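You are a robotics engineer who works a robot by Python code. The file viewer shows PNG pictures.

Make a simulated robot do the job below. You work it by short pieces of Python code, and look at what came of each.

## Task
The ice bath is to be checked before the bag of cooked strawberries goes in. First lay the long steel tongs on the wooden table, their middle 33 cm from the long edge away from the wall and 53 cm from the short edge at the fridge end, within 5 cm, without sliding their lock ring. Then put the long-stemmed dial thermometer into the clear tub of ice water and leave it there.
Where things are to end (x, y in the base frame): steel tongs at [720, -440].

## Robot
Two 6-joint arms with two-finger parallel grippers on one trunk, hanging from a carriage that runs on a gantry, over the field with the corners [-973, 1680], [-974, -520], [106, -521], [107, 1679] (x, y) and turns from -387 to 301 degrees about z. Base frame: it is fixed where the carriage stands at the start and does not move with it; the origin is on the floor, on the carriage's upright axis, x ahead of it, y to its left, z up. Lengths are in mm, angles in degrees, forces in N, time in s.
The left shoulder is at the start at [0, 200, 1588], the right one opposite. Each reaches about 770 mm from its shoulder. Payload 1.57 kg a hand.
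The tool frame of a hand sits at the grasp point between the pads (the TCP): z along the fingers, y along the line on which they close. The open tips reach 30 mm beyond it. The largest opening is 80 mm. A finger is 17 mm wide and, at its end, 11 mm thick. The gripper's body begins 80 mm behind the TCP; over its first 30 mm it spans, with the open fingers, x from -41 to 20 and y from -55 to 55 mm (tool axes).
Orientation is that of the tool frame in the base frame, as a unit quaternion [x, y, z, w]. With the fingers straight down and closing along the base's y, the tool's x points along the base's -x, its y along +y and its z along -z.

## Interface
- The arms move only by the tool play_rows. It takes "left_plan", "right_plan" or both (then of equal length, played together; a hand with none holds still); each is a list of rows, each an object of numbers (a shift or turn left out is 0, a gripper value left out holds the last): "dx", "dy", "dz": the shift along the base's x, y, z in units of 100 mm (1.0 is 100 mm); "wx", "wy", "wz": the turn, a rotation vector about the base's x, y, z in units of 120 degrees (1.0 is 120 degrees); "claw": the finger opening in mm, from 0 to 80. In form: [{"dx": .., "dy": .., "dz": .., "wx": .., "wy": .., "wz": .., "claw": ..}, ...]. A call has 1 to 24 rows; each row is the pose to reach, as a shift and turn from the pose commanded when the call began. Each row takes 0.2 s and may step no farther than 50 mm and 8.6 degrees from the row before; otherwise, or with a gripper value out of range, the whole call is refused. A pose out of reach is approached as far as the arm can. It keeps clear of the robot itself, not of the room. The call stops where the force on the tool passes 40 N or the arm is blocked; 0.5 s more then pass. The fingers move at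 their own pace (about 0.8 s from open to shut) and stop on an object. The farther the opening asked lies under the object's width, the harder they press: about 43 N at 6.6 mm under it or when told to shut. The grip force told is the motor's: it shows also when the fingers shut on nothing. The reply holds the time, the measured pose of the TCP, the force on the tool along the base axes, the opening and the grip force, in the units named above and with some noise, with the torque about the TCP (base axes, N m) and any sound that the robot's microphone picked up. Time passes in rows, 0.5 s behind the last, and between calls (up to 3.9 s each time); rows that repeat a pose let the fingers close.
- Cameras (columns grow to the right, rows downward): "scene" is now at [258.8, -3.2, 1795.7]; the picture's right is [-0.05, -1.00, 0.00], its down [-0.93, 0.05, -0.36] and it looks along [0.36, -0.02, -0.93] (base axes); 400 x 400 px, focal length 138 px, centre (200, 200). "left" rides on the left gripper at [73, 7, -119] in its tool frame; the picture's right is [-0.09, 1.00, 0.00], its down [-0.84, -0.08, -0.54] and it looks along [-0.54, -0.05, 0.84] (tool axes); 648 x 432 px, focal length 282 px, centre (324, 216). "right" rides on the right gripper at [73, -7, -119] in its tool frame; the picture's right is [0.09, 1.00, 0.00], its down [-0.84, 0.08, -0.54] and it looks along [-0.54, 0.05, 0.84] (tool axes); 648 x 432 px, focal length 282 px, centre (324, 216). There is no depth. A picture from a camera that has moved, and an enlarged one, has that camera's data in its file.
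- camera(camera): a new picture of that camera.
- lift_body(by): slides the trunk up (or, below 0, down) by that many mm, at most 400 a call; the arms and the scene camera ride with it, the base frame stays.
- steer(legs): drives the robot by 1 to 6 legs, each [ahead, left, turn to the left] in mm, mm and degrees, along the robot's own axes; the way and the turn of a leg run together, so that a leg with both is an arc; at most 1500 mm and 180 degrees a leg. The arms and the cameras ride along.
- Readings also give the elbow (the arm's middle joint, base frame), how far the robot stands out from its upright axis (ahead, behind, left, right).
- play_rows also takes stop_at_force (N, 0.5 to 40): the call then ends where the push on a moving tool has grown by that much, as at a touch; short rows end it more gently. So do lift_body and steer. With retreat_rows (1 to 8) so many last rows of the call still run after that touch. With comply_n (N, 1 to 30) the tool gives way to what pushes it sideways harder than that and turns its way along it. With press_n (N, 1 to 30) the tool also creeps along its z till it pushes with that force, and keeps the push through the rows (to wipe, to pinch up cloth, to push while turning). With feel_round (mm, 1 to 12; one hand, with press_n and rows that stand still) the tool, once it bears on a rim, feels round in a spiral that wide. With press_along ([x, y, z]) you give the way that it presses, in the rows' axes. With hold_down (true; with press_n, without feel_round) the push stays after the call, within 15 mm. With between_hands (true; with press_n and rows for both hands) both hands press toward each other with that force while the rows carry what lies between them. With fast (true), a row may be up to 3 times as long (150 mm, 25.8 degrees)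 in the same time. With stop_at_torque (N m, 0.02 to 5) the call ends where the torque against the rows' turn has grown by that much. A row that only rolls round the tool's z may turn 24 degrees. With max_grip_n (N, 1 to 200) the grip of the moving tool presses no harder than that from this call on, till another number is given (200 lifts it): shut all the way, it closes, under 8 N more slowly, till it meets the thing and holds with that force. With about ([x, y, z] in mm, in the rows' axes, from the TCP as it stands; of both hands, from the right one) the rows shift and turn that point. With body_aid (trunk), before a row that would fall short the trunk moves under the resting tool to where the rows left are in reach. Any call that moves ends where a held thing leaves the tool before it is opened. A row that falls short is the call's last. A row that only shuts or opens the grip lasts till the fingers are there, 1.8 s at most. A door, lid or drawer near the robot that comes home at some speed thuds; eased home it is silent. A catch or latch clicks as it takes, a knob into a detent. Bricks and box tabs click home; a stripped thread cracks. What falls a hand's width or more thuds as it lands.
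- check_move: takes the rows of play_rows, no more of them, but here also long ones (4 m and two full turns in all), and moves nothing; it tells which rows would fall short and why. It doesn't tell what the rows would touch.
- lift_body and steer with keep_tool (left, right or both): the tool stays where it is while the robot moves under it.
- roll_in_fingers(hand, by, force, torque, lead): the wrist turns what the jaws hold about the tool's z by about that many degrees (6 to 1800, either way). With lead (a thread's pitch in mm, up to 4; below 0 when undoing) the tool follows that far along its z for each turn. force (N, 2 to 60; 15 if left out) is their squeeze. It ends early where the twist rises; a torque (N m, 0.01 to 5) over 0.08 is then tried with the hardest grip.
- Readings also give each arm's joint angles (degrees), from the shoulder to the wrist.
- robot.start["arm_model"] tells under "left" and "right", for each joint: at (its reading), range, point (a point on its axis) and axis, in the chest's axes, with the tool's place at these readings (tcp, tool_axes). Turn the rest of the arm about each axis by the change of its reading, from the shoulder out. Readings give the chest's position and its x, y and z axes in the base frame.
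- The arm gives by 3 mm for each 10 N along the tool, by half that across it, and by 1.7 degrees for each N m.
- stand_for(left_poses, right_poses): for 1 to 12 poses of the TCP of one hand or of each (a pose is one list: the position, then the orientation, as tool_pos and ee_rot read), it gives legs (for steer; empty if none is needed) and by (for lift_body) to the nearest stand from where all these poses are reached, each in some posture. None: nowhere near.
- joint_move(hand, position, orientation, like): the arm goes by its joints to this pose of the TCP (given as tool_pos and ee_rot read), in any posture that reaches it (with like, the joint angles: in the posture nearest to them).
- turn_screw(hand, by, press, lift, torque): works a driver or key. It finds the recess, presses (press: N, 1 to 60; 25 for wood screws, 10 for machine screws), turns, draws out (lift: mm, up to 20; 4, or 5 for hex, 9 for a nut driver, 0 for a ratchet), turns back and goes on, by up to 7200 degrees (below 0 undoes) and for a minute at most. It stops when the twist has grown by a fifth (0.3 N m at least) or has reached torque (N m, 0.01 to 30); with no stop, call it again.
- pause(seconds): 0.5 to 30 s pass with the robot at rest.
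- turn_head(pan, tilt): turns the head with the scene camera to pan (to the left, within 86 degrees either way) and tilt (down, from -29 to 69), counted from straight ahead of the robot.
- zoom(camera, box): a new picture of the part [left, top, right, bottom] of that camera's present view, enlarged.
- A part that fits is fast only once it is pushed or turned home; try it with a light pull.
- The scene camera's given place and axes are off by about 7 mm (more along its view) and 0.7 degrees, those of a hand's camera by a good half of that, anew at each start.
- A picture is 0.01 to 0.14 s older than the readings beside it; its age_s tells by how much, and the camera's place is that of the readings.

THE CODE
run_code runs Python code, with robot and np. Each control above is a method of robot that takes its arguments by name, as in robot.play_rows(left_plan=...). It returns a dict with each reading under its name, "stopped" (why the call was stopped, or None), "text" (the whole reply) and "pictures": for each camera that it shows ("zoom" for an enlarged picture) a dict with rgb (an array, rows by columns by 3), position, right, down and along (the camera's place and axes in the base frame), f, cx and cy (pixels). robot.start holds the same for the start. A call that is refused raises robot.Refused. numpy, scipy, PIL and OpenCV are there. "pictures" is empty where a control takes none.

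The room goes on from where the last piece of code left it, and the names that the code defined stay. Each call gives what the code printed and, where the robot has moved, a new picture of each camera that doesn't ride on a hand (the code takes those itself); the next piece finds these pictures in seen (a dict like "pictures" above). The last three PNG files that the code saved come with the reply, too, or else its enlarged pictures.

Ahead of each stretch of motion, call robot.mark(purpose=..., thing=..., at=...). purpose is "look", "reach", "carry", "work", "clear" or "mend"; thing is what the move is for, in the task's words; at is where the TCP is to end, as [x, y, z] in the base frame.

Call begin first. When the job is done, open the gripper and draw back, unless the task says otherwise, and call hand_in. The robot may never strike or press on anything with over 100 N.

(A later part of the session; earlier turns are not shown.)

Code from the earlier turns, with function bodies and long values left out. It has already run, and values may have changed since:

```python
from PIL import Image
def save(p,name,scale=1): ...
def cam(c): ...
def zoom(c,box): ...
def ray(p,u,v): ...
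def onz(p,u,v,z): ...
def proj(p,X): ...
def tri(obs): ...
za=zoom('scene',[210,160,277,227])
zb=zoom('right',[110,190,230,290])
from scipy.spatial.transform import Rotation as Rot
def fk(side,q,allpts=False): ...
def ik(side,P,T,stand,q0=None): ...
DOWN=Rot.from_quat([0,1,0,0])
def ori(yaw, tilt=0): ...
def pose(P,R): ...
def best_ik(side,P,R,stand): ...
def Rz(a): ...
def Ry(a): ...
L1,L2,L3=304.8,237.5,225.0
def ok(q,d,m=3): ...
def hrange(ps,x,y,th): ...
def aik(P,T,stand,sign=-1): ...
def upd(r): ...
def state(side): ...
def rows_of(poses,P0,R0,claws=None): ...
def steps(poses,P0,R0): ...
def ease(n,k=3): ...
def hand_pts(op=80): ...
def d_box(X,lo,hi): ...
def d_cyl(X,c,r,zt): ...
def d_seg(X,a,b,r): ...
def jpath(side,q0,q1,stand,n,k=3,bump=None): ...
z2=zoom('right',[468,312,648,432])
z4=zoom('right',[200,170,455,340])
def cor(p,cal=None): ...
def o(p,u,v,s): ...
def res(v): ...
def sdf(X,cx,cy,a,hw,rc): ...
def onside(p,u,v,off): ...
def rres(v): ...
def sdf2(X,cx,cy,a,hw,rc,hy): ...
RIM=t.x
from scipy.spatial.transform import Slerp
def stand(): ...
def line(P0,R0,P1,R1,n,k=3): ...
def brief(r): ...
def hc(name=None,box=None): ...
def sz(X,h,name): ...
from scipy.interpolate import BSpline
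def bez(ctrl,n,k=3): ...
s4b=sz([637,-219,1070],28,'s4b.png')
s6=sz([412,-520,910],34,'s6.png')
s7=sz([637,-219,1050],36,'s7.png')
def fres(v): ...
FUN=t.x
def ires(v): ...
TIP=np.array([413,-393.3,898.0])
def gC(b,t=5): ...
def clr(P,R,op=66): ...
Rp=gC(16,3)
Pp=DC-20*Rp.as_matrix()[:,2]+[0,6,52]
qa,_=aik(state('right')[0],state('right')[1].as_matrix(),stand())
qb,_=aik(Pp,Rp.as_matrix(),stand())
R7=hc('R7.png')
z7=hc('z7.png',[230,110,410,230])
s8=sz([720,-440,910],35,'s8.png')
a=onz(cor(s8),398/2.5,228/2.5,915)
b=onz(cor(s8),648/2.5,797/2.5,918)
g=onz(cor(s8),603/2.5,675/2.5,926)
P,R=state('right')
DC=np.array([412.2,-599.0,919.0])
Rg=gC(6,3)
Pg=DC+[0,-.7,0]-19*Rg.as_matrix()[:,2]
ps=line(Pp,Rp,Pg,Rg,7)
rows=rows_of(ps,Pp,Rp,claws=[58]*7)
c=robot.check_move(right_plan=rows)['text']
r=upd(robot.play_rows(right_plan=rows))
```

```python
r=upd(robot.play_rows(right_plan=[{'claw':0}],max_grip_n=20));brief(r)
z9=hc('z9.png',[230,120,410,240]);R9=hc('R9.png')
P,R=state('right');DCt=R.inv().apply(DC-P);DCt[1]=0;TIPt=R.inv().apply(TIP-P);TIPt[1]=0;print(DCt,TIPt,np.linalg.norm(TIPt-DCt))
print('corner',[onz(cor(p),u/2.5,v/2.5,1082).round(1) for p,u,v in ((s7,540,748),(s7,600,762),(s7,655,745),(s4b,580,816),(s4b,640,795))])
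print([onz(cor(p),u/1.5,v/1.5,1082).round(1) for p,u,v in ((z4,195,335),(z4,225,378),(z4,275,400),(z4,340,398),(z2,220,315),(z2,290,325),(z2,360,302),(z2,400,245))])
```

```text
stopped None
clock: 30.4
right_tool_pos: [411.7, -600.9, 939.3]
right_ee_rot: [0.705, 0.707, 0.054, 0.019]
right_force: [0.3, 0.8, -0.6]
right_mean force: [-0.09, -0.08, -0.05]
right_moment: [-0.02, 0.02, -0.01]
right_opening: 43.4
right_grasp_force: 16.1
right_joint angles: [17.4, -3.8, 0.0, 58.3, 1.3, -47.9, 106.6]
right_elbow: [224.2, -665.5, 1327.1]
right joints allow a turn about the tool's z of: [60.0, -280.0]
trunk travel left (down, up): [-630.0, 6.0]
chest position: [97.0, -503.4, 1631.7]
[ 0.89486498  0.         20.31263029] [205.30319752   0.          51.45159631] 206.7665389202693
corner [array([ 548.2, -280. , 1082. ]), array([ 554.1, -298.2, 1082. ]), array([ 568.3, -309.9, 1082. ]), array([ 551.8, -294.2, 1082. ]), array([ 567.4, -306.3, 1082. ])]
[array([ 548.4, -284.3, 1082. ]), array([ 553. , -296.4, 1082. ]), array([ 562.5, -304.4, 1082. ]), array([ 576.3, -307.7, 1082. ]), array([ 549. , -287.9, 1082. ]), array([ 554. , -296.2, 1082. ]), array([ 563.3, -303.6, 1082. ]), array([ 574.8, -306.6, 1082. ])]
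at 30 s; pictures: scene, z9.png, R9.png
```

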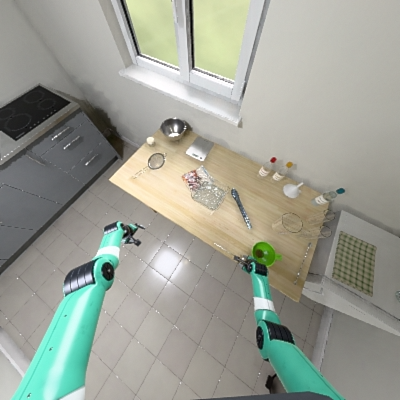

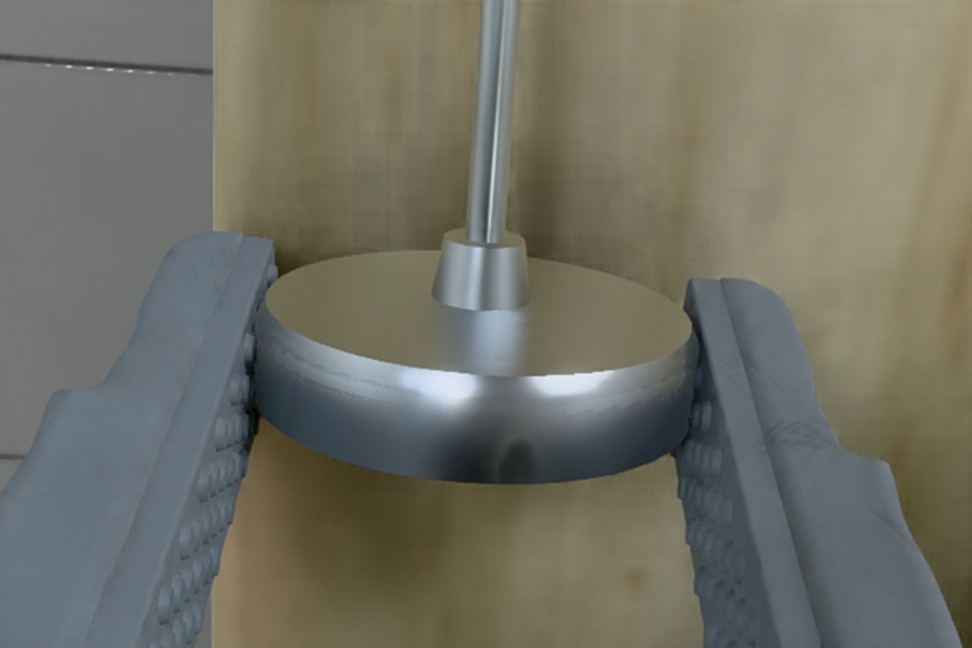

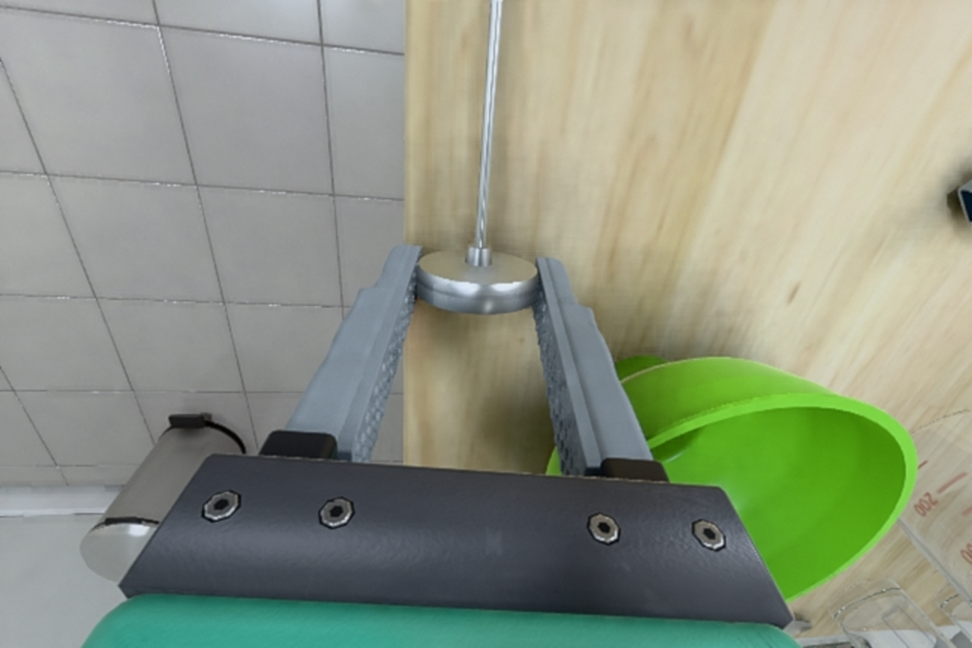

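```python
K=np.array([558.6,-298.4,1082.0])
def Dpose(lam,az,dial):
    l=np.radians(lam);u=np.array([np.sin(l)*.7071,np.sin(l)*.7071,-np.cos(l)]);ut=(TIPt-DCt)/np.linalg.norm(TIPt-DCt)
    h=np.array([np.cos(np.radians(az)),np.sin(np.radians(az)),0])
    R=Rot.align_vectors([u,h],[ut,[0,0,1]],weights=[1e6,1])[0]
    return np.array(dial)-R.apply(DCt),R,u
_,_,u=Dpose(17,70,K);tipF=K+u*182/-u[2];dialF=tipF-206.8*u;print(tipF,dialF)
for az in (60,65,70,75):
    P,R,_=Dpose(17,az,dialF+[5,5,212]);print(az,P.round(),aik(P,R.as_matrix(),stand()),clr(P-[5,5,212],R,56))
PH,RH,_=Dpose(17,68,dialF+[5,5,212])
def allclr(P,R):
    X=P+R.apply(np.linspace(DCt,TIPt,30));Xo=X[(X[:,0]<560)|(X[:,1]<-300)|(X[:,2]>1083)]
    return clr(P,R,44)[:3]+(round(d_box(X,[543,-322,0],[731,-117,1083])),round(X[:,2].min()-897))
qa,_=aik(Pg,Rg.as_matrix(),stand());qb,_=aik(PH,RH.as_matrix(),stand())
sl=Slerp([0,1],Rot.concatenate([Rg,RH]))
q1,_=aik(Pg+[0,3,45],gC(12,5).as_matrix(),stand())
Rm=Rot.from_euler('z',-18,degrees=True)*sl(.55);q2,_=aik([470,-505,1150],Rm.as_matrix(),stand())
Rm=Rot.from_euler('z',-5,degrees=True)*sl(.92);q3,_=aik([500,-395,1320],Rm.as_matrix(),stand())
print(qa,q1,q2,q3,qb,sep='\n')
def qspline(qs,st,n,k=3):
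    qs=np.array(qs);m=len(qs);deg=3;kn=np.r_[np.zeros(deg),np.linspace(0,1,m-deg+1),np.ones(deg)];sp=BSpline(kn,qs,deg)
    def F(t):
        P,T=fk('right',sp(t));return Rz(st[3])@P+st[:3],Rot.from_matrix(Rz(st[3])@T)
    t=np.linspace(0,1,120);Y=[F(a) for a in t]
    L=np.r_[0,np.cumsum([np.hypot(np.linalg.norm(a[0]-b[0]),250*(a[1]*b[1].inv()).magnitude()) for a,b in zip(Y,Y[1:])])]
    return [F(a) for a in np.interp(ease(n,k)*L[-1],L,t)]
ps=qspline([qa,q1,q2,q3,qb],stand(),24,4);ps[-1]=(PH,RH)
for P,R in ps: print(P.round(),(P+R.apply(TIPt)).round(),aik(P,R.as_matrix(),stand())[0],allclr(P,R))
print(steps(ps,Pg,Rg));rows=rows_of(ps,Pg,Rg);print(robot.check_move(right_plan=rows)['text'])
```

```text
[ 597.945154 -259.054846  900.      ] [ 555.1921425  -301.8078575  1097.76382353]
60 [ 550. -314. 1308.] (array([   0.4,    2.6,    0. ,   82.9,  115.1,  -28.7, -118.9]), 450) (8, 75, 78, 250)
65 [ 552. -315. 1308.] (array([   4.2,    4.6,    0. ,   80.9,  108.4,  -36.8, -113.5]), 455) (9, 62, 79, 225)
70 [ 553. -316. 1308.] (array([   7.5,    7.2,    0. ,   78.2,  104.2,  -44.7, -110.8]), 462) (10, 56, 81, 202)
75 [ 555. -316. 1309.] (array([  10.2,   10.3,    0. ,   74.8,  101.4,  -52.2, -109.6]), 470) (10, 52, 83, 180)
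[ 17.7  -3.9   0.   58.1   1.5 -47.5 106.2]
[ 16.9 -14.    0.   79.9   1.3 -53.  106.9]
[-35.8 -18.5   0.   90.9 -75.5 -61.1 142.2]
[  5.3 -16.5   0.  107.1 101.  -25.  -96.4]
[   6.2    6.1    0.    79.4  105.7  -41.6 -111.7]
[ 411. -600.  948.] [ 414. -392.  907.] [ 16.9  -6.4   0.   63.6   0.6 -49.  106.7] (227, 18, 16, 147, 10)
[ 412. -600.  961.] [ 405. -394.  913.] [ 14.   -9.5   0.   70.3  -3.1 -50.8 108.2] (230, 17, 29, 156, 16)
[ 415. -599.  976.] [ 390. -399.  913.] [  9.2 -12.    0.   76.1  -8.7 -52.5 109.6] (235, 17, 42, 171, 16)
[ 421. -592.  993.] [ 372. -403.  912.] [  3.2 -14.    0.   81.  -15.  -53.5 109.2] (241, 23, 57, 189, 15)
[ 426. -580. 1007.] [ 352. -405.  913.] [ -2.  -15.2   0.   84.3 -19.  -53.8 106.3] (238, 37, 70, 208, 16)
[ 427. -562. 1018.] [ 330. -405.  915.] [ -6.3 -16.    0.   86.9 -20.6 -53.5 100.9] (226, 48, 81, 223, 18)
[ 426. -542. 1027.] [ 304. -406.  918.] [ -9.4 -16.4   0.   89.  -19.7 -52.6  93.1] (209, 61, 90, 230, 21)
[ 420. -520. 1034.] [ 278. -408.  924.] [-11.4 -16.7   0.   90.8 -16.5 -51.4  83.5] (191, 79, 97, 225, 27)
[ 414. -498. 1040.] [ 255. -410.  931.] [-12.5 -16.9   0.   92.4 -11.5 -49.9  72.3] (175, 102, 103, 210, 34)
[ 406. -475. 1049.] [ 236. -412.  940.] [-12.6 -17.    0.   93.9  -4.9 -48.2  60.1] (162, 128, 111, 196, 43)
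[ 400. -452. 1060.] [ 224. -412.  949.] [-12.3 -17.    0.   95.2   2.7 -46.4  47. ] (155, 155, 121, 183, 52)
[ 396. -430. 1074.] [ 220. -409.  958.] [-11.4 -16.9   0.   96.4  11.  -44.5  33.5] (151, 181, 135, 172, 61)
[ 394. -408. 1092.] [ 225. -402.  966.] [-10.3 -16.6   0.   97.4  19.9 -42.7  19.5] (149, 199, 152, 162, 69)
[ 397. -389. 1113.] [ 238. -391.  973.] [ -8.9 -16.2   0.   98.2  29.1 -40.9   5.4] (134, 211, 174, 152, 76)
[ 403. -372. 1137.] [ 260. -376.  981.] [ -7.4 -15.6   0.   98.7  38.6 -39.3  -8.9] (118, 226, 199, 146, 84)
[ 412. -359. 1162.] [ 289. -359.  990.] [ -5.7 -14.8   0.   98.9  48.2 -37.8 -23.2] (112, 235, 228, 145, 93)
[ 426. -349. 1188.] [ 325. -340. 1002.] [ -3.9 -13.7   0.   98.7  57.8 -36.5 -37.5] (115, 231, 239, 146, 105)
[ 442. -342. 1214.] [ 368. -321. 1017.] [ -1.9 -12.3   0.   98.1  67.5 -35.5 -51.7] (123, 227, 247, 136, 120)
[ 462. -339. 1239.] [ 416. -305. 1035.] [  0.  -10.4   0.   96.9  77.  -34.9 -65.8] (141, 225, 258, 111, 138)
[ 484. -337. 1262.] [ 468. -292. 1056.] [  2.   -7.9   0.   94.8  86.4 -34.8 -79.9] (164, 227, 270, 71, 159)
[ 510. -335. 1284.] [ 524. -282. 1079.] [  4.   -4.3   0.   91.3  95.5 -35.7 -93.7] (164, 232, 283, 19, 182)
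[ 532. -330. 1298.] [ 566. -272. 1097.] [   5.3   -0.3    0.    87.   101.7  -37.5 -103.7] (156, 241, 289, 14, 200)
[ 546. -322. 1306.] [ 593. -262. 1108.] [   6.     3.7    0.    82.4  104.8  -39.9 -109.5] (146, 250, 291, 25, 211)
[ 553. -316. 1308.] [ 603. -254. 1112.] [   6.2    6.1    0.    79.4  105.7  -41.6 -111.7] (141, 254, 292, 29, 215)
(np.float64(33.548524358070075), np.float64(10.603511799398627))
every row is in reach
at 30 s; pictures: scene
```

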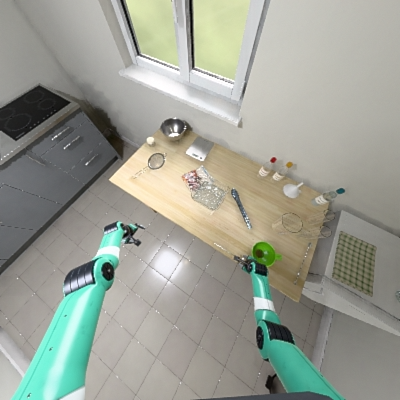

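```python
from scipy.optimize import minimize
st=stand();Mz=Rz(st[3])
def rz(a): c,s=np.cos(a),np.sin(a);z=0*a;return np.stack([np.stack([c,-s,z],-1),np.stack([s,c,z],-1),np.stack([z,z,z+1],-1)],-2)
def ry(a): c,s=np.cos(a),np.sin(a);z=0*a;return np.stack([np.stack([c,z,s],-1),np.stack([z,z+1,z],-1),np.stack([-s,z,c],-1)],-2)
def vfk(Q):
    q=np.radians(Q);az=-q[:,0];p1=q[:,1]+np.radians(6.3);p2=q[:,1]+q[:,3]-np.radians(8.1)
    r=L1*np.sin(p1)+L2*np.sin(p2);W=np.stack([r*np.cos(az),r*np.sin(az)-199.6,-L1*np.cos(p1)-L2*np.cos(p2)],1)
    T=Mz@rz(az)@ry(-(q[:,1]+q[:,3]))@DOWN.as_matrix()@rz(q[:,4])@ry(-q[:,5])@rz(q[:,6])
    return W@Mz.T+st[:3]+L3*T[:,:,2],T
print(vfk(qb[None])[0],PH)
m=6;kn=np.r_[np.zeros(3),np.linspace(0,1,m-2),np.ones(3)];Bm=BSpline(kn,np.eye(m),3)(np.linspace(0,1,50));HP=hand_pts(44)[::3]
sol={}
for az in (20,28,62,68):
    PH,RH,_=Dpose(17,az,dialF+[5,5,212]);qb,_=aik(PH,RH.as_matrix(),st)
    def ctrl(v):
        C=np.linspace(qa,qb,m);C[1:-1][:,[0,1,3,4,5,6]]+=v.reshape(m-2,6);return C
    def cost(v,show=False):
        Q=Bm@ctrl(v);P,T=vfk(Q);tip=P+T@TIPt
        dP=np.linalg.norm(np.diff(P,axis=0),axis=1);dT=np.linalg.norm(np.diff(tip,axis=0),axis=1);dR=np.linalg.norm(np.diff(T,axis=0),axis=(1,2))/2**.5
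        c=((dP**2+.3*dT**2+(250*dR)**2).sum()*49)**.5
        pen=(np.maximum(0,-52.5-Q[:,5])**2).sum()*5+(np.maximum(0,Q[:,5]+24)**2).sum()*5
        db=np.linalg.norm(np.maximum(0,np.maximum([543,-322,0]-tip,tip-[731,-117,1083])),axis=1)-np.maximum(0,np.minimum(np.minimum(tip[:,0]-543,tip[:,1]+322),1083-tip[:,2]))
        pen+=(np.maximum(0,28-db)**2).sum()
        trav=np.r_[0,np.cumsum(dP)];pen+=(np.maximum(0,tip[0,2]+np.minimum(.7*trav,30)-tip[:,2])**2).sum()
        X=P[:,None]+np.einsum('nij,kj->nki',T,HP);df=np.hypot(np.maximum(0,np.hypot(X[...,0]-FUN[0],X[...,1]-FUN[1])-71),np.maximum(0,X[...,2]-980)).min(1)
        pen+=(np.maximum(0,np.minimum(df[0]+.1*trav,35)-df)**2).sum()
        if show: print(az,qb,'len',dP.sum().round(),dT.sum().round(),np.degrees(dR.sum()).round(),'pen',pen.round(1),'max dq',np.abs(np.diff(Q,axis=0)).max(0).round(1))
        return c+pen+.15*(np.diff(Q,axis=0)**2).sum()**.5*7
    s=minimize(cost,np.zeros((m-2)*6),method='L-BFGS-B');cost(s.x,True);sol[az]=(ctrl(s.x),PH,RH,s.fun);print(s.fun,clr(PH-[5,5,212],RH,56))
```

```text
[[ 552.52282167 -315.55847824 1308.29877109]] [ 552.77089837 -315.67314742 1308.20507263]
20 [ -32.8    9.4    0.    75.3 -103.3  -50.   110.1] len 554.0 369.0 129.0 pen 0.2 max dq [1.9 2.6 0.  4.8 2.7 0.9 1.7]
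847.5851093303509 (5, 227, 79, 355)
28 [ -27.9    4.9    0.    80.3 -109.1  -37.5  113.4] len 511.0 359.0 137.0 pen 0.1 max dq [2.  1.7 0.  4.3 4.  1.  1.3]
838.3602880892103 (6, 205, 77, 342)
62 [   2.     3.3    0.    82.2  112.   -31.9 -116.3] len 521.0 382.0 165.0 pen 0.1 max dq [1.2 1.6 0.  3.7 3.9 1.4 6.6]
963.1355250232134 (9, 69, 79, 240)
68 [   6.2    6.1    0.    79.4  105.7  -41.6 -111.7] len 517.0 385.0 170.0 pen 0.1 max dq [1.2 2.1 0.  3.6 3.8 2.1 5.7]
974.9796493506099 (9, 58, 80, 211)
at 30 s; pictures: none, as the robot has not moved
```

```python
Cq,PH,RH,_=sol[28]
ps=qspline(Cq,st,24,3);ps[-1]=(PH,RH)
for P,R in ps: print(P.round(),(P+R.apply(TIPt)).round(),aik(P,R.as_matrix(),st)[0],allclr(P,R))
sp=steps(ps,Pg,Rg);rows=rows_of(ps,Pg,Rg);c=robot.check_move(right_plan=rows)['text'];print(sp,c)
cl=np.array([allclr(*p) for p in ps]).min(0);print(cl)
assert 'every row' in c and sp[1]<8.5 and cl[1]>=14 and cl[3]>=20 and cl[4]>=3
robot.mark(purpose='carry',thing='dial thermometer',at=(PH-[5,5,212]).round().tolist())
r=upd(robot.play_rows(right_plan=rows));brief(r)
R10=hc('R10.png');s10=sz([590,-270,1180],45,'s10.png');L10=cam('left')
```

```text
[ 414. -597.  945.] [ 416. -389.  904.] [ 16.3  -5.2   0.   61.4   0.6 -48.  107. ] (223, 18, 13, 144, 7)
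[ 421. -589.  958.] [ 416. -382.  915.] [ 13.4  -7.5   0.   67.3  -1.6 -48.7 108.8] (218, 21, 25, 140, 18)
[ 430. -579.  978.] [ 417. -373.  931.] [  9.  -10.2   0.   74.6  -5.5 -49.6 111.6] (214, 27, 43, 136, 34)
[ 439. -569.  998.] [ 417. -365.  944.] [  4.5 -12.1   0.   80.4 -10.2 -50.1 114.4] (211, 35, 61, 133, 47)
[ 448. -558. 1017.] [ 419. -358.  956.] [  0.2 -13.4   0.   84.8 -15.3 -50.4 117.3] (209, 48, 79, 129, 59)
[ 457. -547. 1035.] [ 422. -350.  966.] [ -4.  -14.2   0.   88.  -20.8 -50.7 119.8] (207, 55, 96, 125, 69)
[ 466. -535. 1053.] [ 425. -343.  975.] [ -8.  -14.5   0.   90.5 -26.3 -50.8 122. ] (195, 65, 113, 119, 78)
[ 475. -522. 1072.] [ 429. -335.  984.] [-11.7 -14.6   0.   92.4 -31.8 -51.  123.7] (179, 81, 130, 113, 87)
[ 482. -509. 1090.] [ 433. -328.  993.] [-15.  -14.5   0.   94.  -37.1 -51.3 124.8] (163, 100, 148, 106, 96)
[ 489. -497. 1109.] [ 438. -321. 1003.] [-18.  -14.2   0.   95.4 -42.3 -51.7 125.3] (150, 122, 167, 98, 106)
[ 495. -484. 1129.] [ 444. -314. 1012.] [-20.7 -13.8   0.   96.5 -47.3 -52.1 125.3] (140, 146, 188, 89, 115)
[ 500. -471. 1149.] [ 451. -308. 1022.] [-23.1 -13.3   0.   97.5 -52.2 -52.4 124.8] (136, 171, 209, 80, 125)
[ 504. -457. 1169.] [ 458. -302. 1033.] [-25.2 -12.6   0.   98.3 -56.8 -52.6 123.8] (136, 197, 230, 71, 136)
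[ 508. -444. 1189.] [ 467. -296. 1044.] [-26.9 -11.8   0.   98.9 -61.3 -52.4 122.4] (141, 223, 252, 61, 147)
[ 511. -430. 1210.] [ 476. -290. 1055.] [-28.3 -10.9   0.   99.3 -65.6 -52.  120.6] (148, 249, 264, 54, 158)
[ 513. -416. 1230.] [ 485. -283. 1068.] [-29.4  -9.9   0.   99.6 -69.7 -51.  118.6] (154, 267, 271, 51, 171)
[ 515. -401. 1249.] [ 495. -276. 1080.] [-30.2  -8.8   0.   99.6 -73.6 -49.7 116.4] (163, 283, 279, 46, 183)
[ 517. -386. 1268.] [ 506. -269. 1092.] [-30.7  -7.5   0.   99.1 -77.7 -47.9 114.2] (174, 300, 287, 38, 195)
[ 519. -371. 1285.] [ 520. -263. 1102.] [-30.9  -5.8   0.   97.9 -82.2 -45.8 112.3] (187, 312, 294, 30, 205)
[ 523. -355. 1298.] [ 537. -258. 1111.] [-30.7  -3.8   0.   95.6 -87.4 -43.5 111. ] (180, 316, 299, 28, 214)
[ 528. -339. 1308.] [ 557. -255. 1115.] [-30.1  -1.3   0.   92.  -93.6 -41.3 110.6] (169, 314, 299, 32, 218)
[ 534. -322. 1311.] [ 580. -253. 1116.] [ -29.1    1.6    0.    86.8 -100.9  -39.2  111.3] (155, 310, 295, 33, 219)
[ 539. -311. 1310.] [ 595. -253. 1114.] [ -28.3    3.8    0.    82.6 -106.2  -38.   112.5] (145, 307, 292, 31, 217)
[ 542. -306. 1308.] [ 603. -254. 1112.] [ -27.9    4.9    0.    80.3 -109.1  -37.5  113.4] (140, 304, 289, 29, 215)
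(np.float64(24.776845386489406), np.float64(7.060977833563027)) every row is in reach
[136  18  13  28   7]
stopped None
clock: 35.7
right_tool_pos: [544.8, -304.6, 1309.2]
right_ee_rot: [-0.129, 0.646, 0.212, 0.722]
right_force: [-0.3, -0.3, -0.4]
right_moment: [0.02, -0.04, 0.02]
right_opening: 43.4
right_grasp_force: 16.6
right_joint angles: [-27.6, 5.1, 0.0, 80.1, -109.5, -37.1, 113.6]
right_elbow: [239.5, -612.6, 1331.9]
right joints allow a turn about the tool's z of: [60.0, -280.0]
trunk travel left (down, up): [-630.0, 6.0]
chest position: [96.9, -503.4, 1631.7]
at 36 s; pictures: scene, R10.png, s10.png
```

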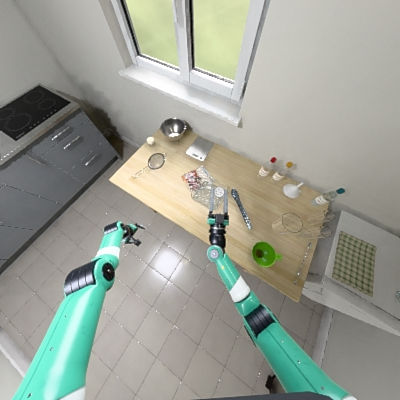

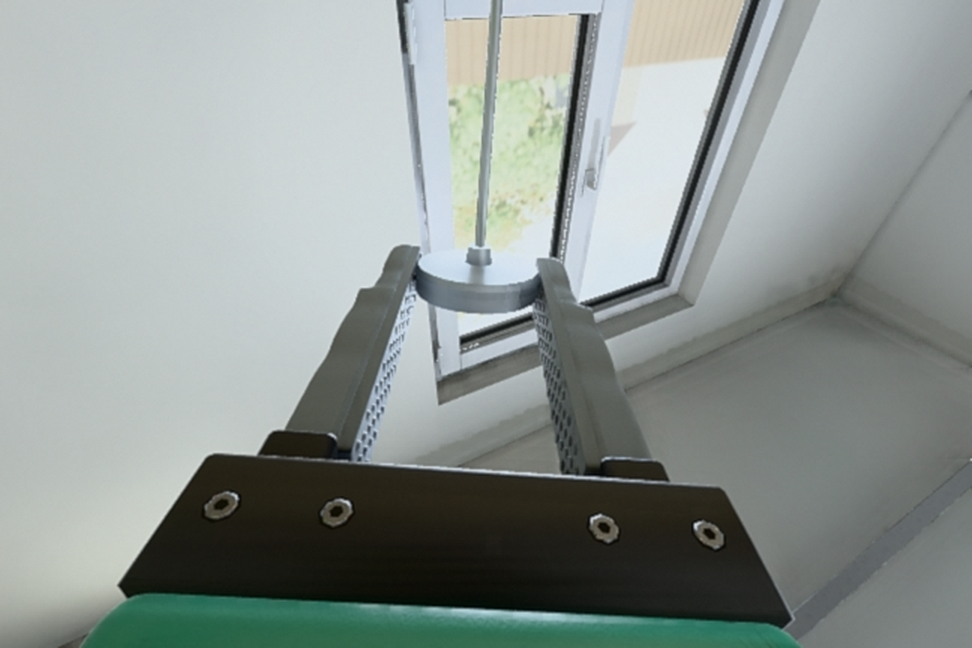

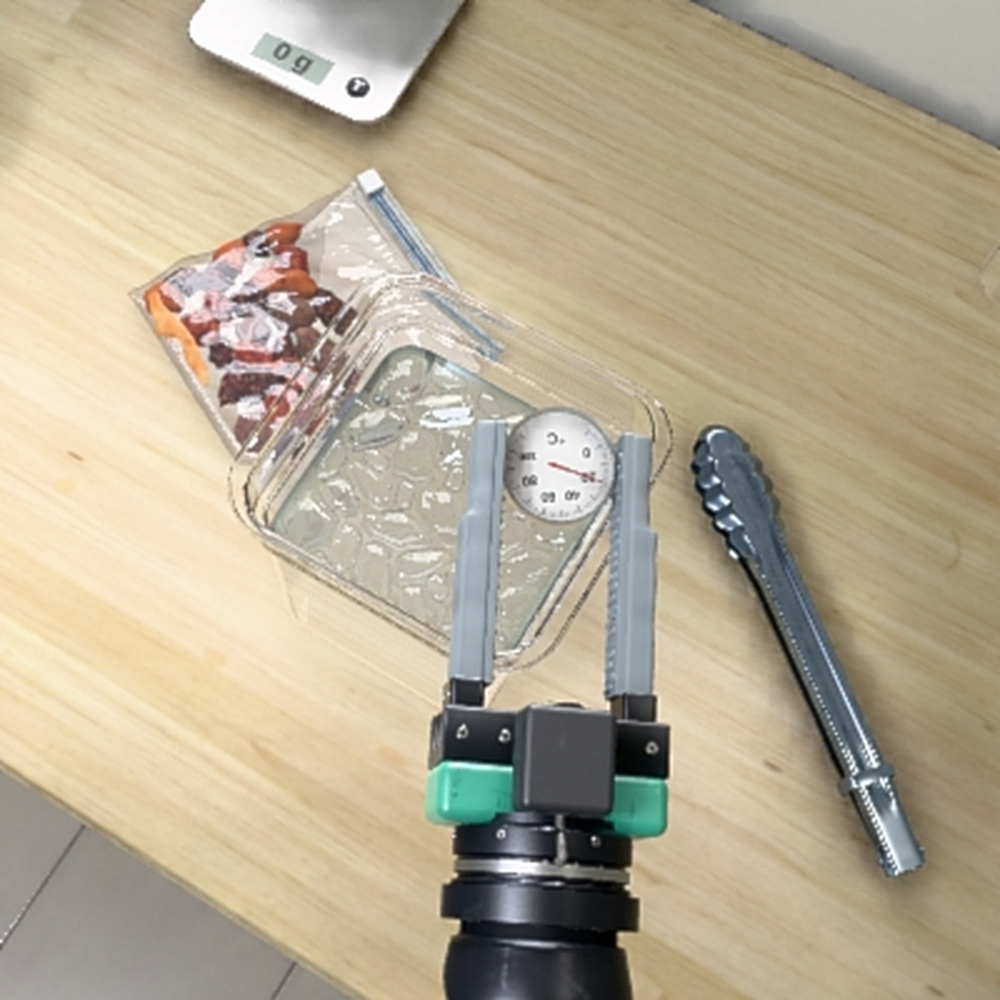

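```python
r=upd(robot.lift_body(by=-198,stop_at_force=2.5));brief(r)
P,R=state('right');print('tip',P+R.apply(TIPt),'dial',P+R.apply(DCt))
R11=hc('R11.png');z11=hc('z11.png',[215,70,425,210]);s11=sz([590,-270,1080],36,'s11.png')
```

```text
stopped None
clock: 48.6
right_tool_pos: [543.8, -306.3, 1111.0]
right_ee_rot: [-0.128, 0.646, 0.211, 0.722]
right_force: [-0.1, 0.0, -0.2]
right_moment: [0.0, 0.01, -0.01]
right_opening: 43.4
right_grasp_force: 16.7
right_joint angles: [-27.6, 5.0, 0.0, 80.4, -109.2, -37.0, 113.3]
right_elbow: [237.2, -615.7, 1136.1]
trunk travel left (down, up): [-432.0, 204.0]
chest position: [97.3, -504.0, 1432.5]
tip [ 604.61452441 -254.13757774  915.09863452] dial [ 561.72763469 -296.8787838  1112.80120307]
at 49 s; pictures: scene, R11.png, z11.png, s11.png
```

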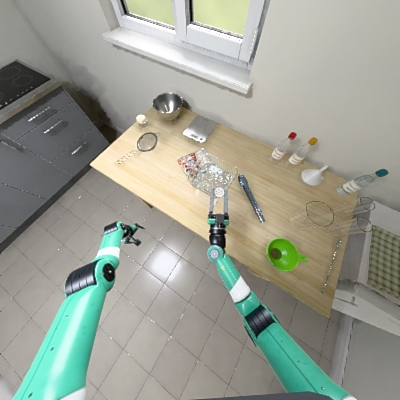

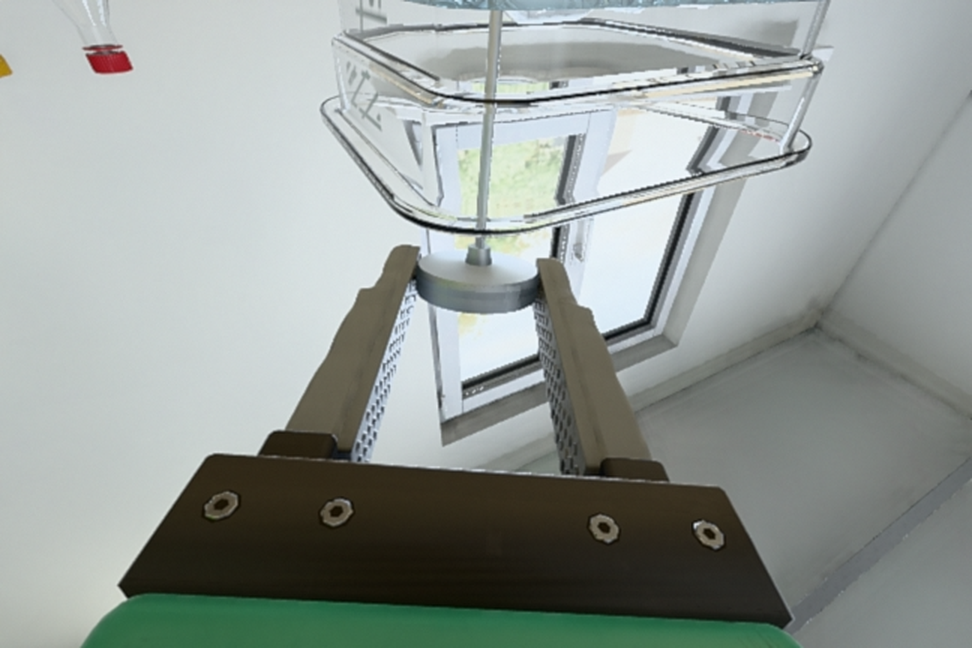

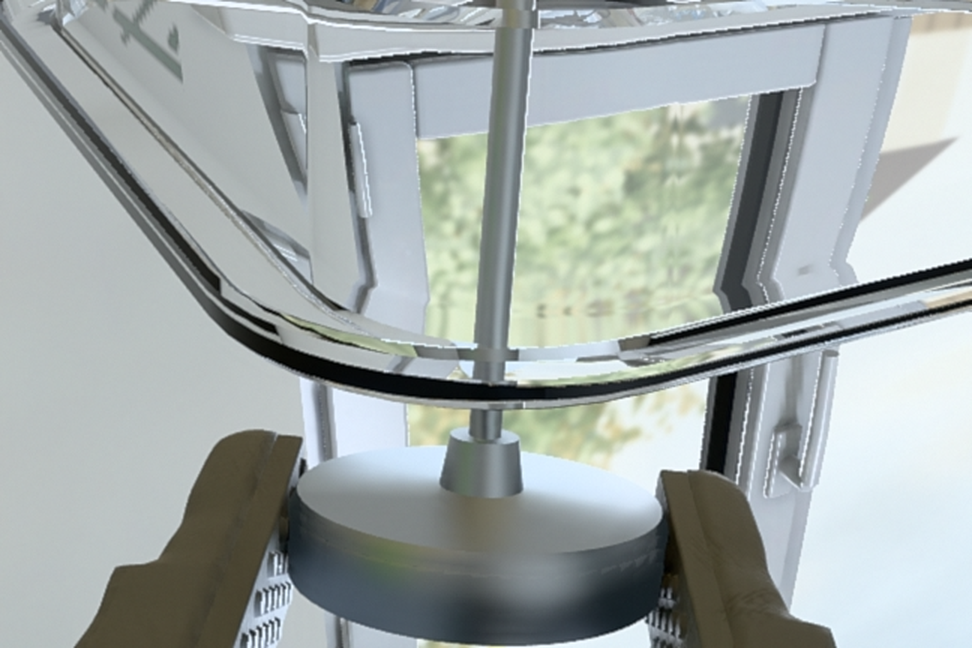

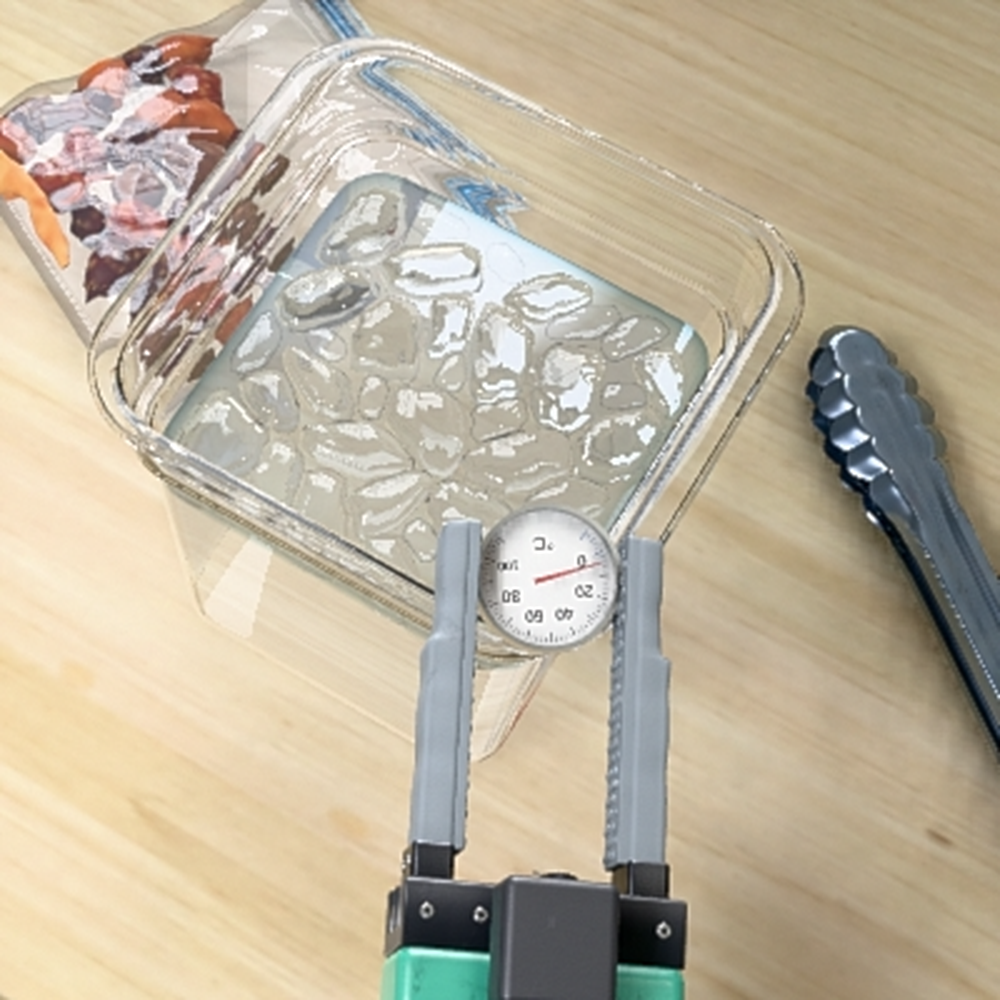

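```python
P,R=state('right');off=R.apply([-1.3,2.0,0])
for z in (1080,1082,1084):
    X=[onz(cor(z11),u/1.5,v/1.5,z-off[2])+off for u,v in ((0,50),(100,180),(215,318),(300,372),(400,401),(500,410),(620,396),(800,354),(970,311))]
    print(z,[round(sdf2(x,*RIM[:5],RIM[6]),1) for x in X],X[4].round(1),X[1].round(1),X[7].round(1))
print('dial by scene',onz(cor(s11),549/2.5,578/2.5,1118).round(1),'model',(P+R.apply(DCt-5.5*(TIPt-DCt)/206.8)).round(1))
print([onz(cor(s11),u/2.5,v/2.5,1082).round(1) for u,v in ((400,592),(300,522),(650,490),(700,410))])
```

```text
1080 [np.float64(2.6), np.float64(2.7), np.float64(5.2), np.float64(9.6), np.float64(11.9), np.float64(12.5), np.float64(10.9), np.float64(9.7), np.float64(9.6)] [ 541.4 -313.1 1080. ] [ 606.6 -323.6 1080. ] [ 533.2 -275.3 1080. ]
1082 [np.float64(1.6), np.float64(1.6), np.float64(2.7), np.float64(6.3), np.float64(8.3), np.float64(8.9), np.float64(7.3), np.float64(6.6), np.float64(6.5)] [ 544.8 -311.7 1082. ] [ 612.3 -322.5 1082. ] [ 536.3 -272.6 1082. ]
1084 [np.float64(0.5), np.float64(0.6), np.float64(0.6), np.float64(3.2), np.float64(4.8), np.float64(5.3), np.float64(3.9), np.float64(3.5), np.float64(3.4)] [ 548.2 -310.3 1084. ] [ 618.  -321.5 1084. ] [ 539.4 -269.9 1084. ]
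dial by scene [ 556.  -299.2 1118. ] model [ 560.6 -298.  1118.1]
[array([ 543.2, -257.4, 1082. ]), array([ 547.1, -217.3, 1082. ]), array([ 617.7, -307.5, 1082. ]), array([ 652.6, -307.4, 1082. ])]
at 49 s; pictures: none, as the robot has not moved
```

```python
pts=[(-1.5,-1.2,-3),(-3.2,-2.5,-6),(-4.2,-3.3,-8.5)]+[(-4.5,-3.5,-z) for z in np.arange(10,19.1,1.0)]
r=upd(robot.play_rows(right_plan=[dict(dx=a/100,dy=b/100,dz=float(c)/100) for a,b,c in pts],stop_at_force=1.5));brief(r)
P,R=state('right');print('tip',P+R.apply(TIPt),'dial',P+R.apply(DCt))
R12=hc('R12.png');z12=hc('z12.png',[215,100,425,240]);s12=sz([590,-270,1080],36,'s12.png')
```

```text
stopped stopped in row 6 (right hand): the force on the tool changed by as much as was asked; the commanded pose now lies on the row's line, as far along as the tool got
clock: 50.3
right_tool_pos: [539.3, -309.0, 1102.4]
right_ee_rot: [-0.129, 0.645, 0.212, 0.723]
right_force: [0.5, 0.2, -0.4]
right_moment: [0.04, -0.03, -0.01]
right_opening: 43.4
right_grasp_force: 17.1
right_joint angles: [-28.0, 4.5, 0.0, 78.8, -111.6, -38.2, 116.3]
right_elbow: [236.4, -618.3, 1133.0]
right joints allow a turn about the tool's z of: [50.0, -290.0]
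trunk travel left (down, up): [-432.0, 204.0]
chest position: [97.3, -504.1, 1432.5]
stopped in row 6 (right hand): the force on the tool changed by as much as was asked; the commanded pose now lies on the row's line, as far along as the tool got
tip [ 600.54837661 -256.57771582  906.70326993] dial [ 557.19805214 -299.53370659 1104.25815811]
at 50 s; pictures: scene, R12.png, z12.png, s12.png
```

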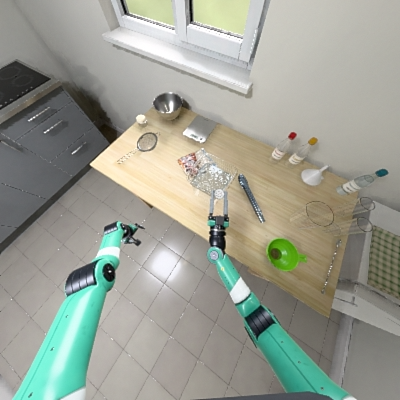

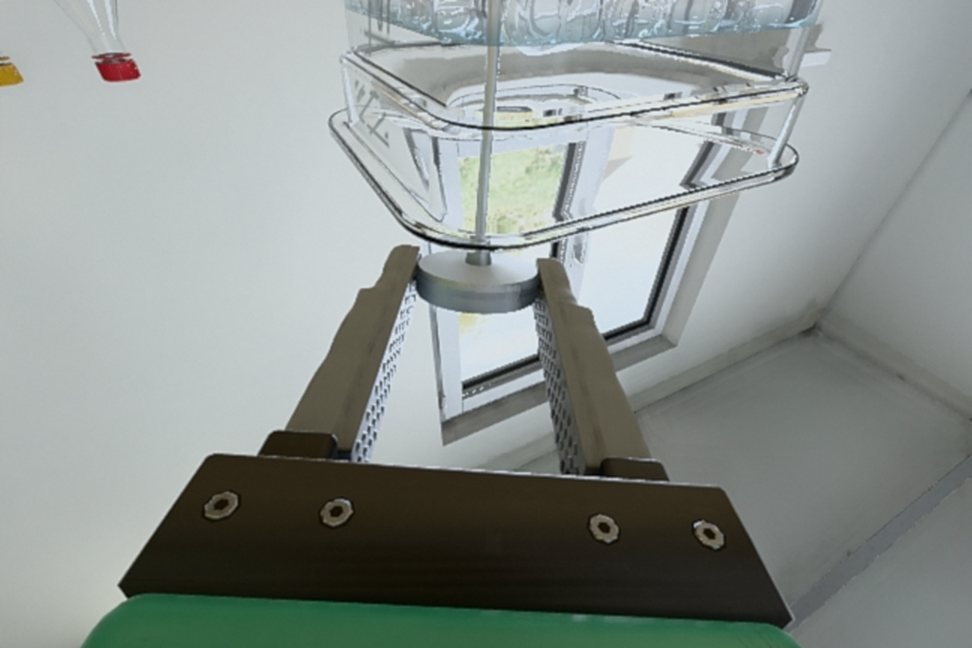

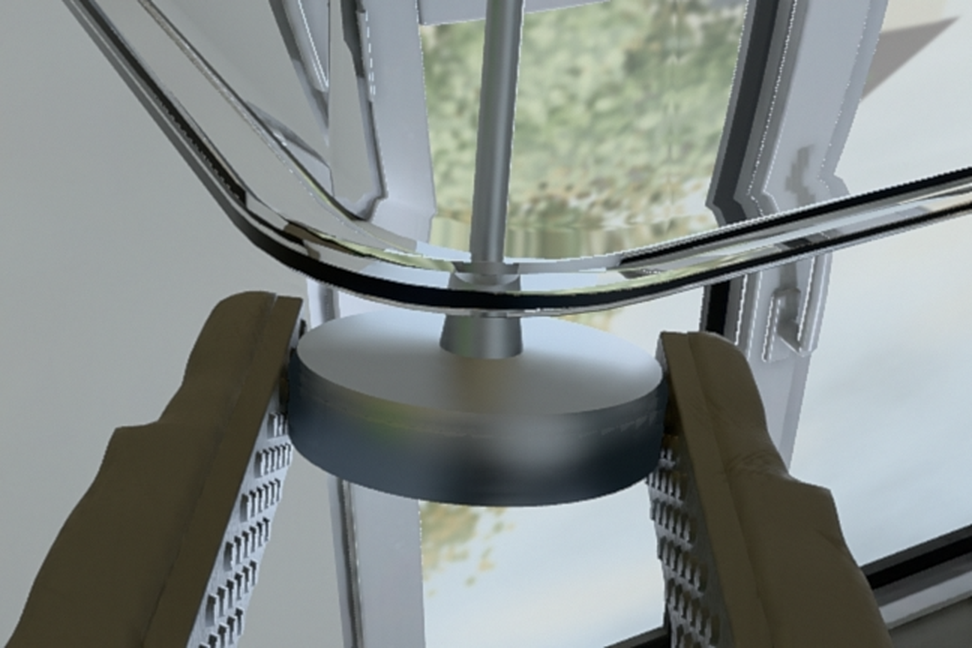

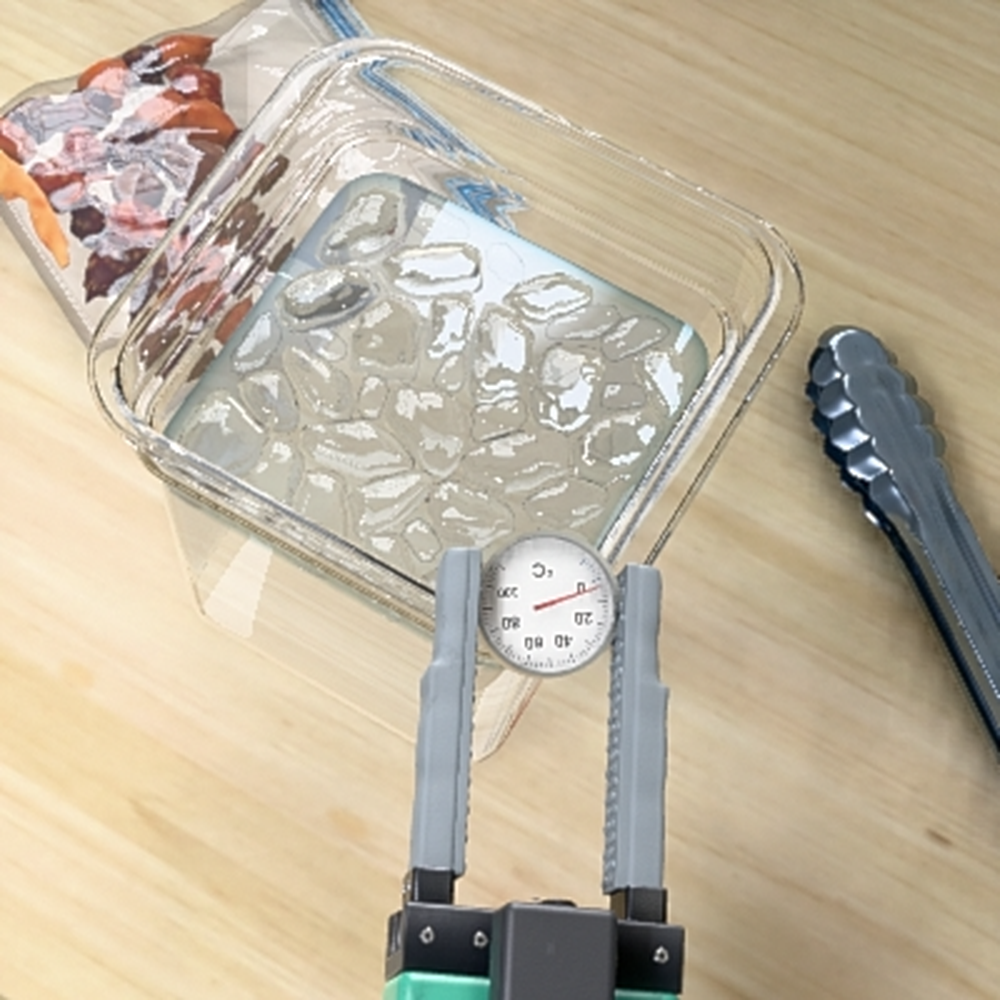

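```python
r=upd(robot.pause(seconds=1.0));brief(r)
a=np.hstack([p['rgb'][0:200,290:360] for p in (R9,R10,R11,R12)]);Image.fromarray(a).resize((1120,800),Image.LANCZOS).save('cmp.png')
L12=cam('left');save(L12,'L12.png',1.5);print(proj(L12,[600,-257,905]),proj(L12,[557,-300,1100]))
```

```text
stopped None
clock: 51.3
right_tool_pos: [539.3, -309.0, 1102.5]
right_ee_rot: [-0.129, 0.645, 0.212, 0.723]
right_force: [0.3, -0.2, -0.7]
right_mean force: [0.4, -0.31, -0.05]
right_moment: [-0.06, -0.02, 0.0]
right_opening: 43.4
right_grasp_force: 16.7
right_joint angles: [-28.0, 4.5, 0.0, 78.8, -111.5, -38.1, 116.2]
right_elbow: [236.4, -618.3, 1133.0]
trunk travel left (down, up): [-432.0, 204.0]
chest position: [97.3, -504.1, 1432.5]
[3324.73247853 1349.43699234] [798.70262589 316.94475714]
at 51 s; pictures: scene, cmp.png, L12.png
```

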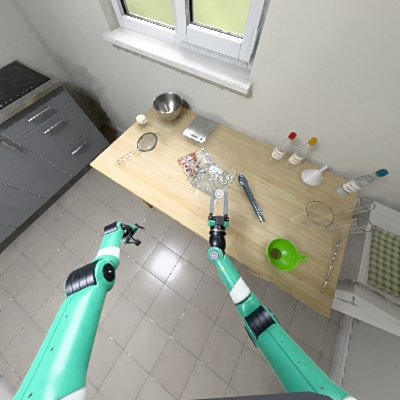

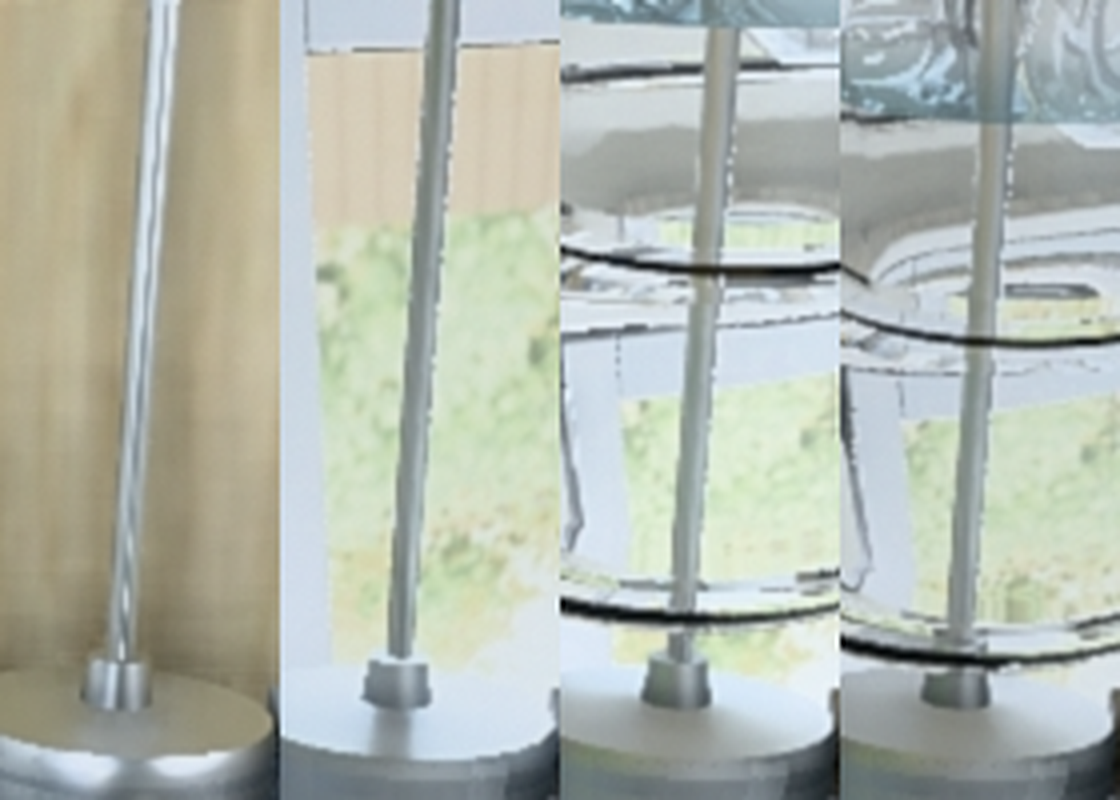

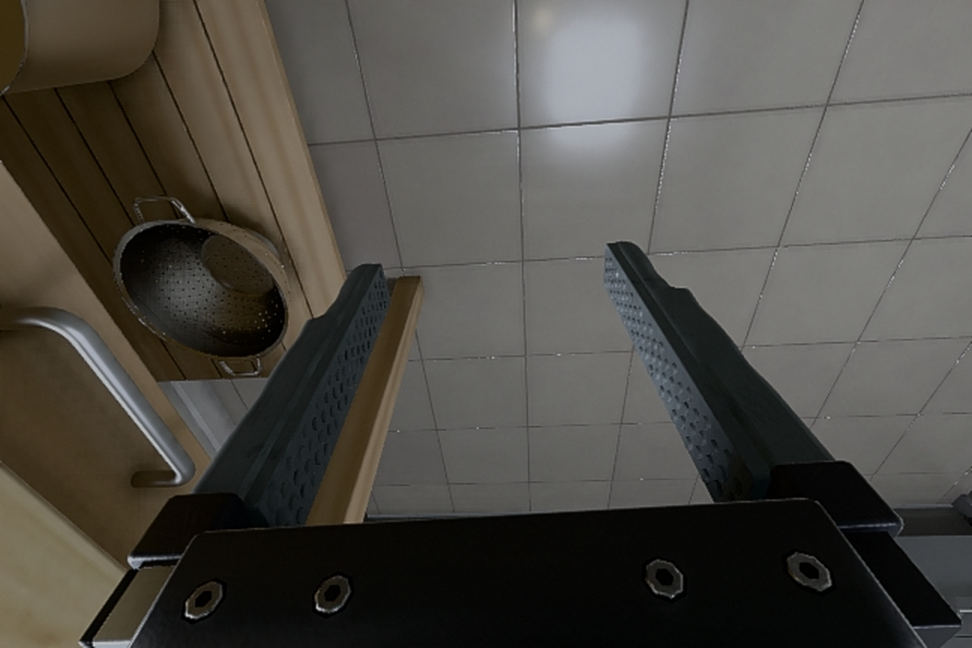

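```python
P,R=state('right');u=R.apply(TIPt-DCt);u/=np.linalg.norm(u)
r=upd(robot.play_rows(right_plan=[dict(zip(('dx','dy','dz'),map(float,(u*s+[.06*s,0,0])/100))) for s in np.arange(1,9.1,1)],stop_at_force=1.8));brief(r)
P,R=state('right');print('tip',P+R.apply(TIPt),'dial',P+R.apply(DCt))
R13=hc('R13.png');z13=hc('z13.png',[215,100,425,240])
```

```text
stopped stopped in row 3 (right hand): the force on the tool changed by as much as was asked; the commanded pose now lies on the row's line, as far along as the tool got
clock: 52.4
right_tool_pos: [539.3, -309.0, 1102.4]
right_ee_rot: [-0.129, 0.645, 0.212, 0.723]
right_force: [0.6, -0.2, 0.2]
right_moment: [0.0, -0.04, 0.01]
right_opening: 43.4
right_grasp_force: 16.5
right_joint angles: [-28.0, 4.5, 0.0, 78.8, -111.6, -38.2, 116.4]
right_elbow: [236.4, -618.3, 1133.0]
right joints allow a turn about the tool's z of: [50.0, -290.0]
trunk travel left (down, up): [-432.0, 204.0]
chest position: [97.3, -504.0, 1432.5]
stopped in row 3 (right hand): the force on the tool changed by as much as was asked; the commanded pose now lies on the row's line, as far along as the tool got
tip [ 600.54837661 -256.57771582  906.70326993] dial [ 557.19805214 -299.53370659 1104.25815811]
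at 52 s; pictures: scene, R13.png, z13.png
```

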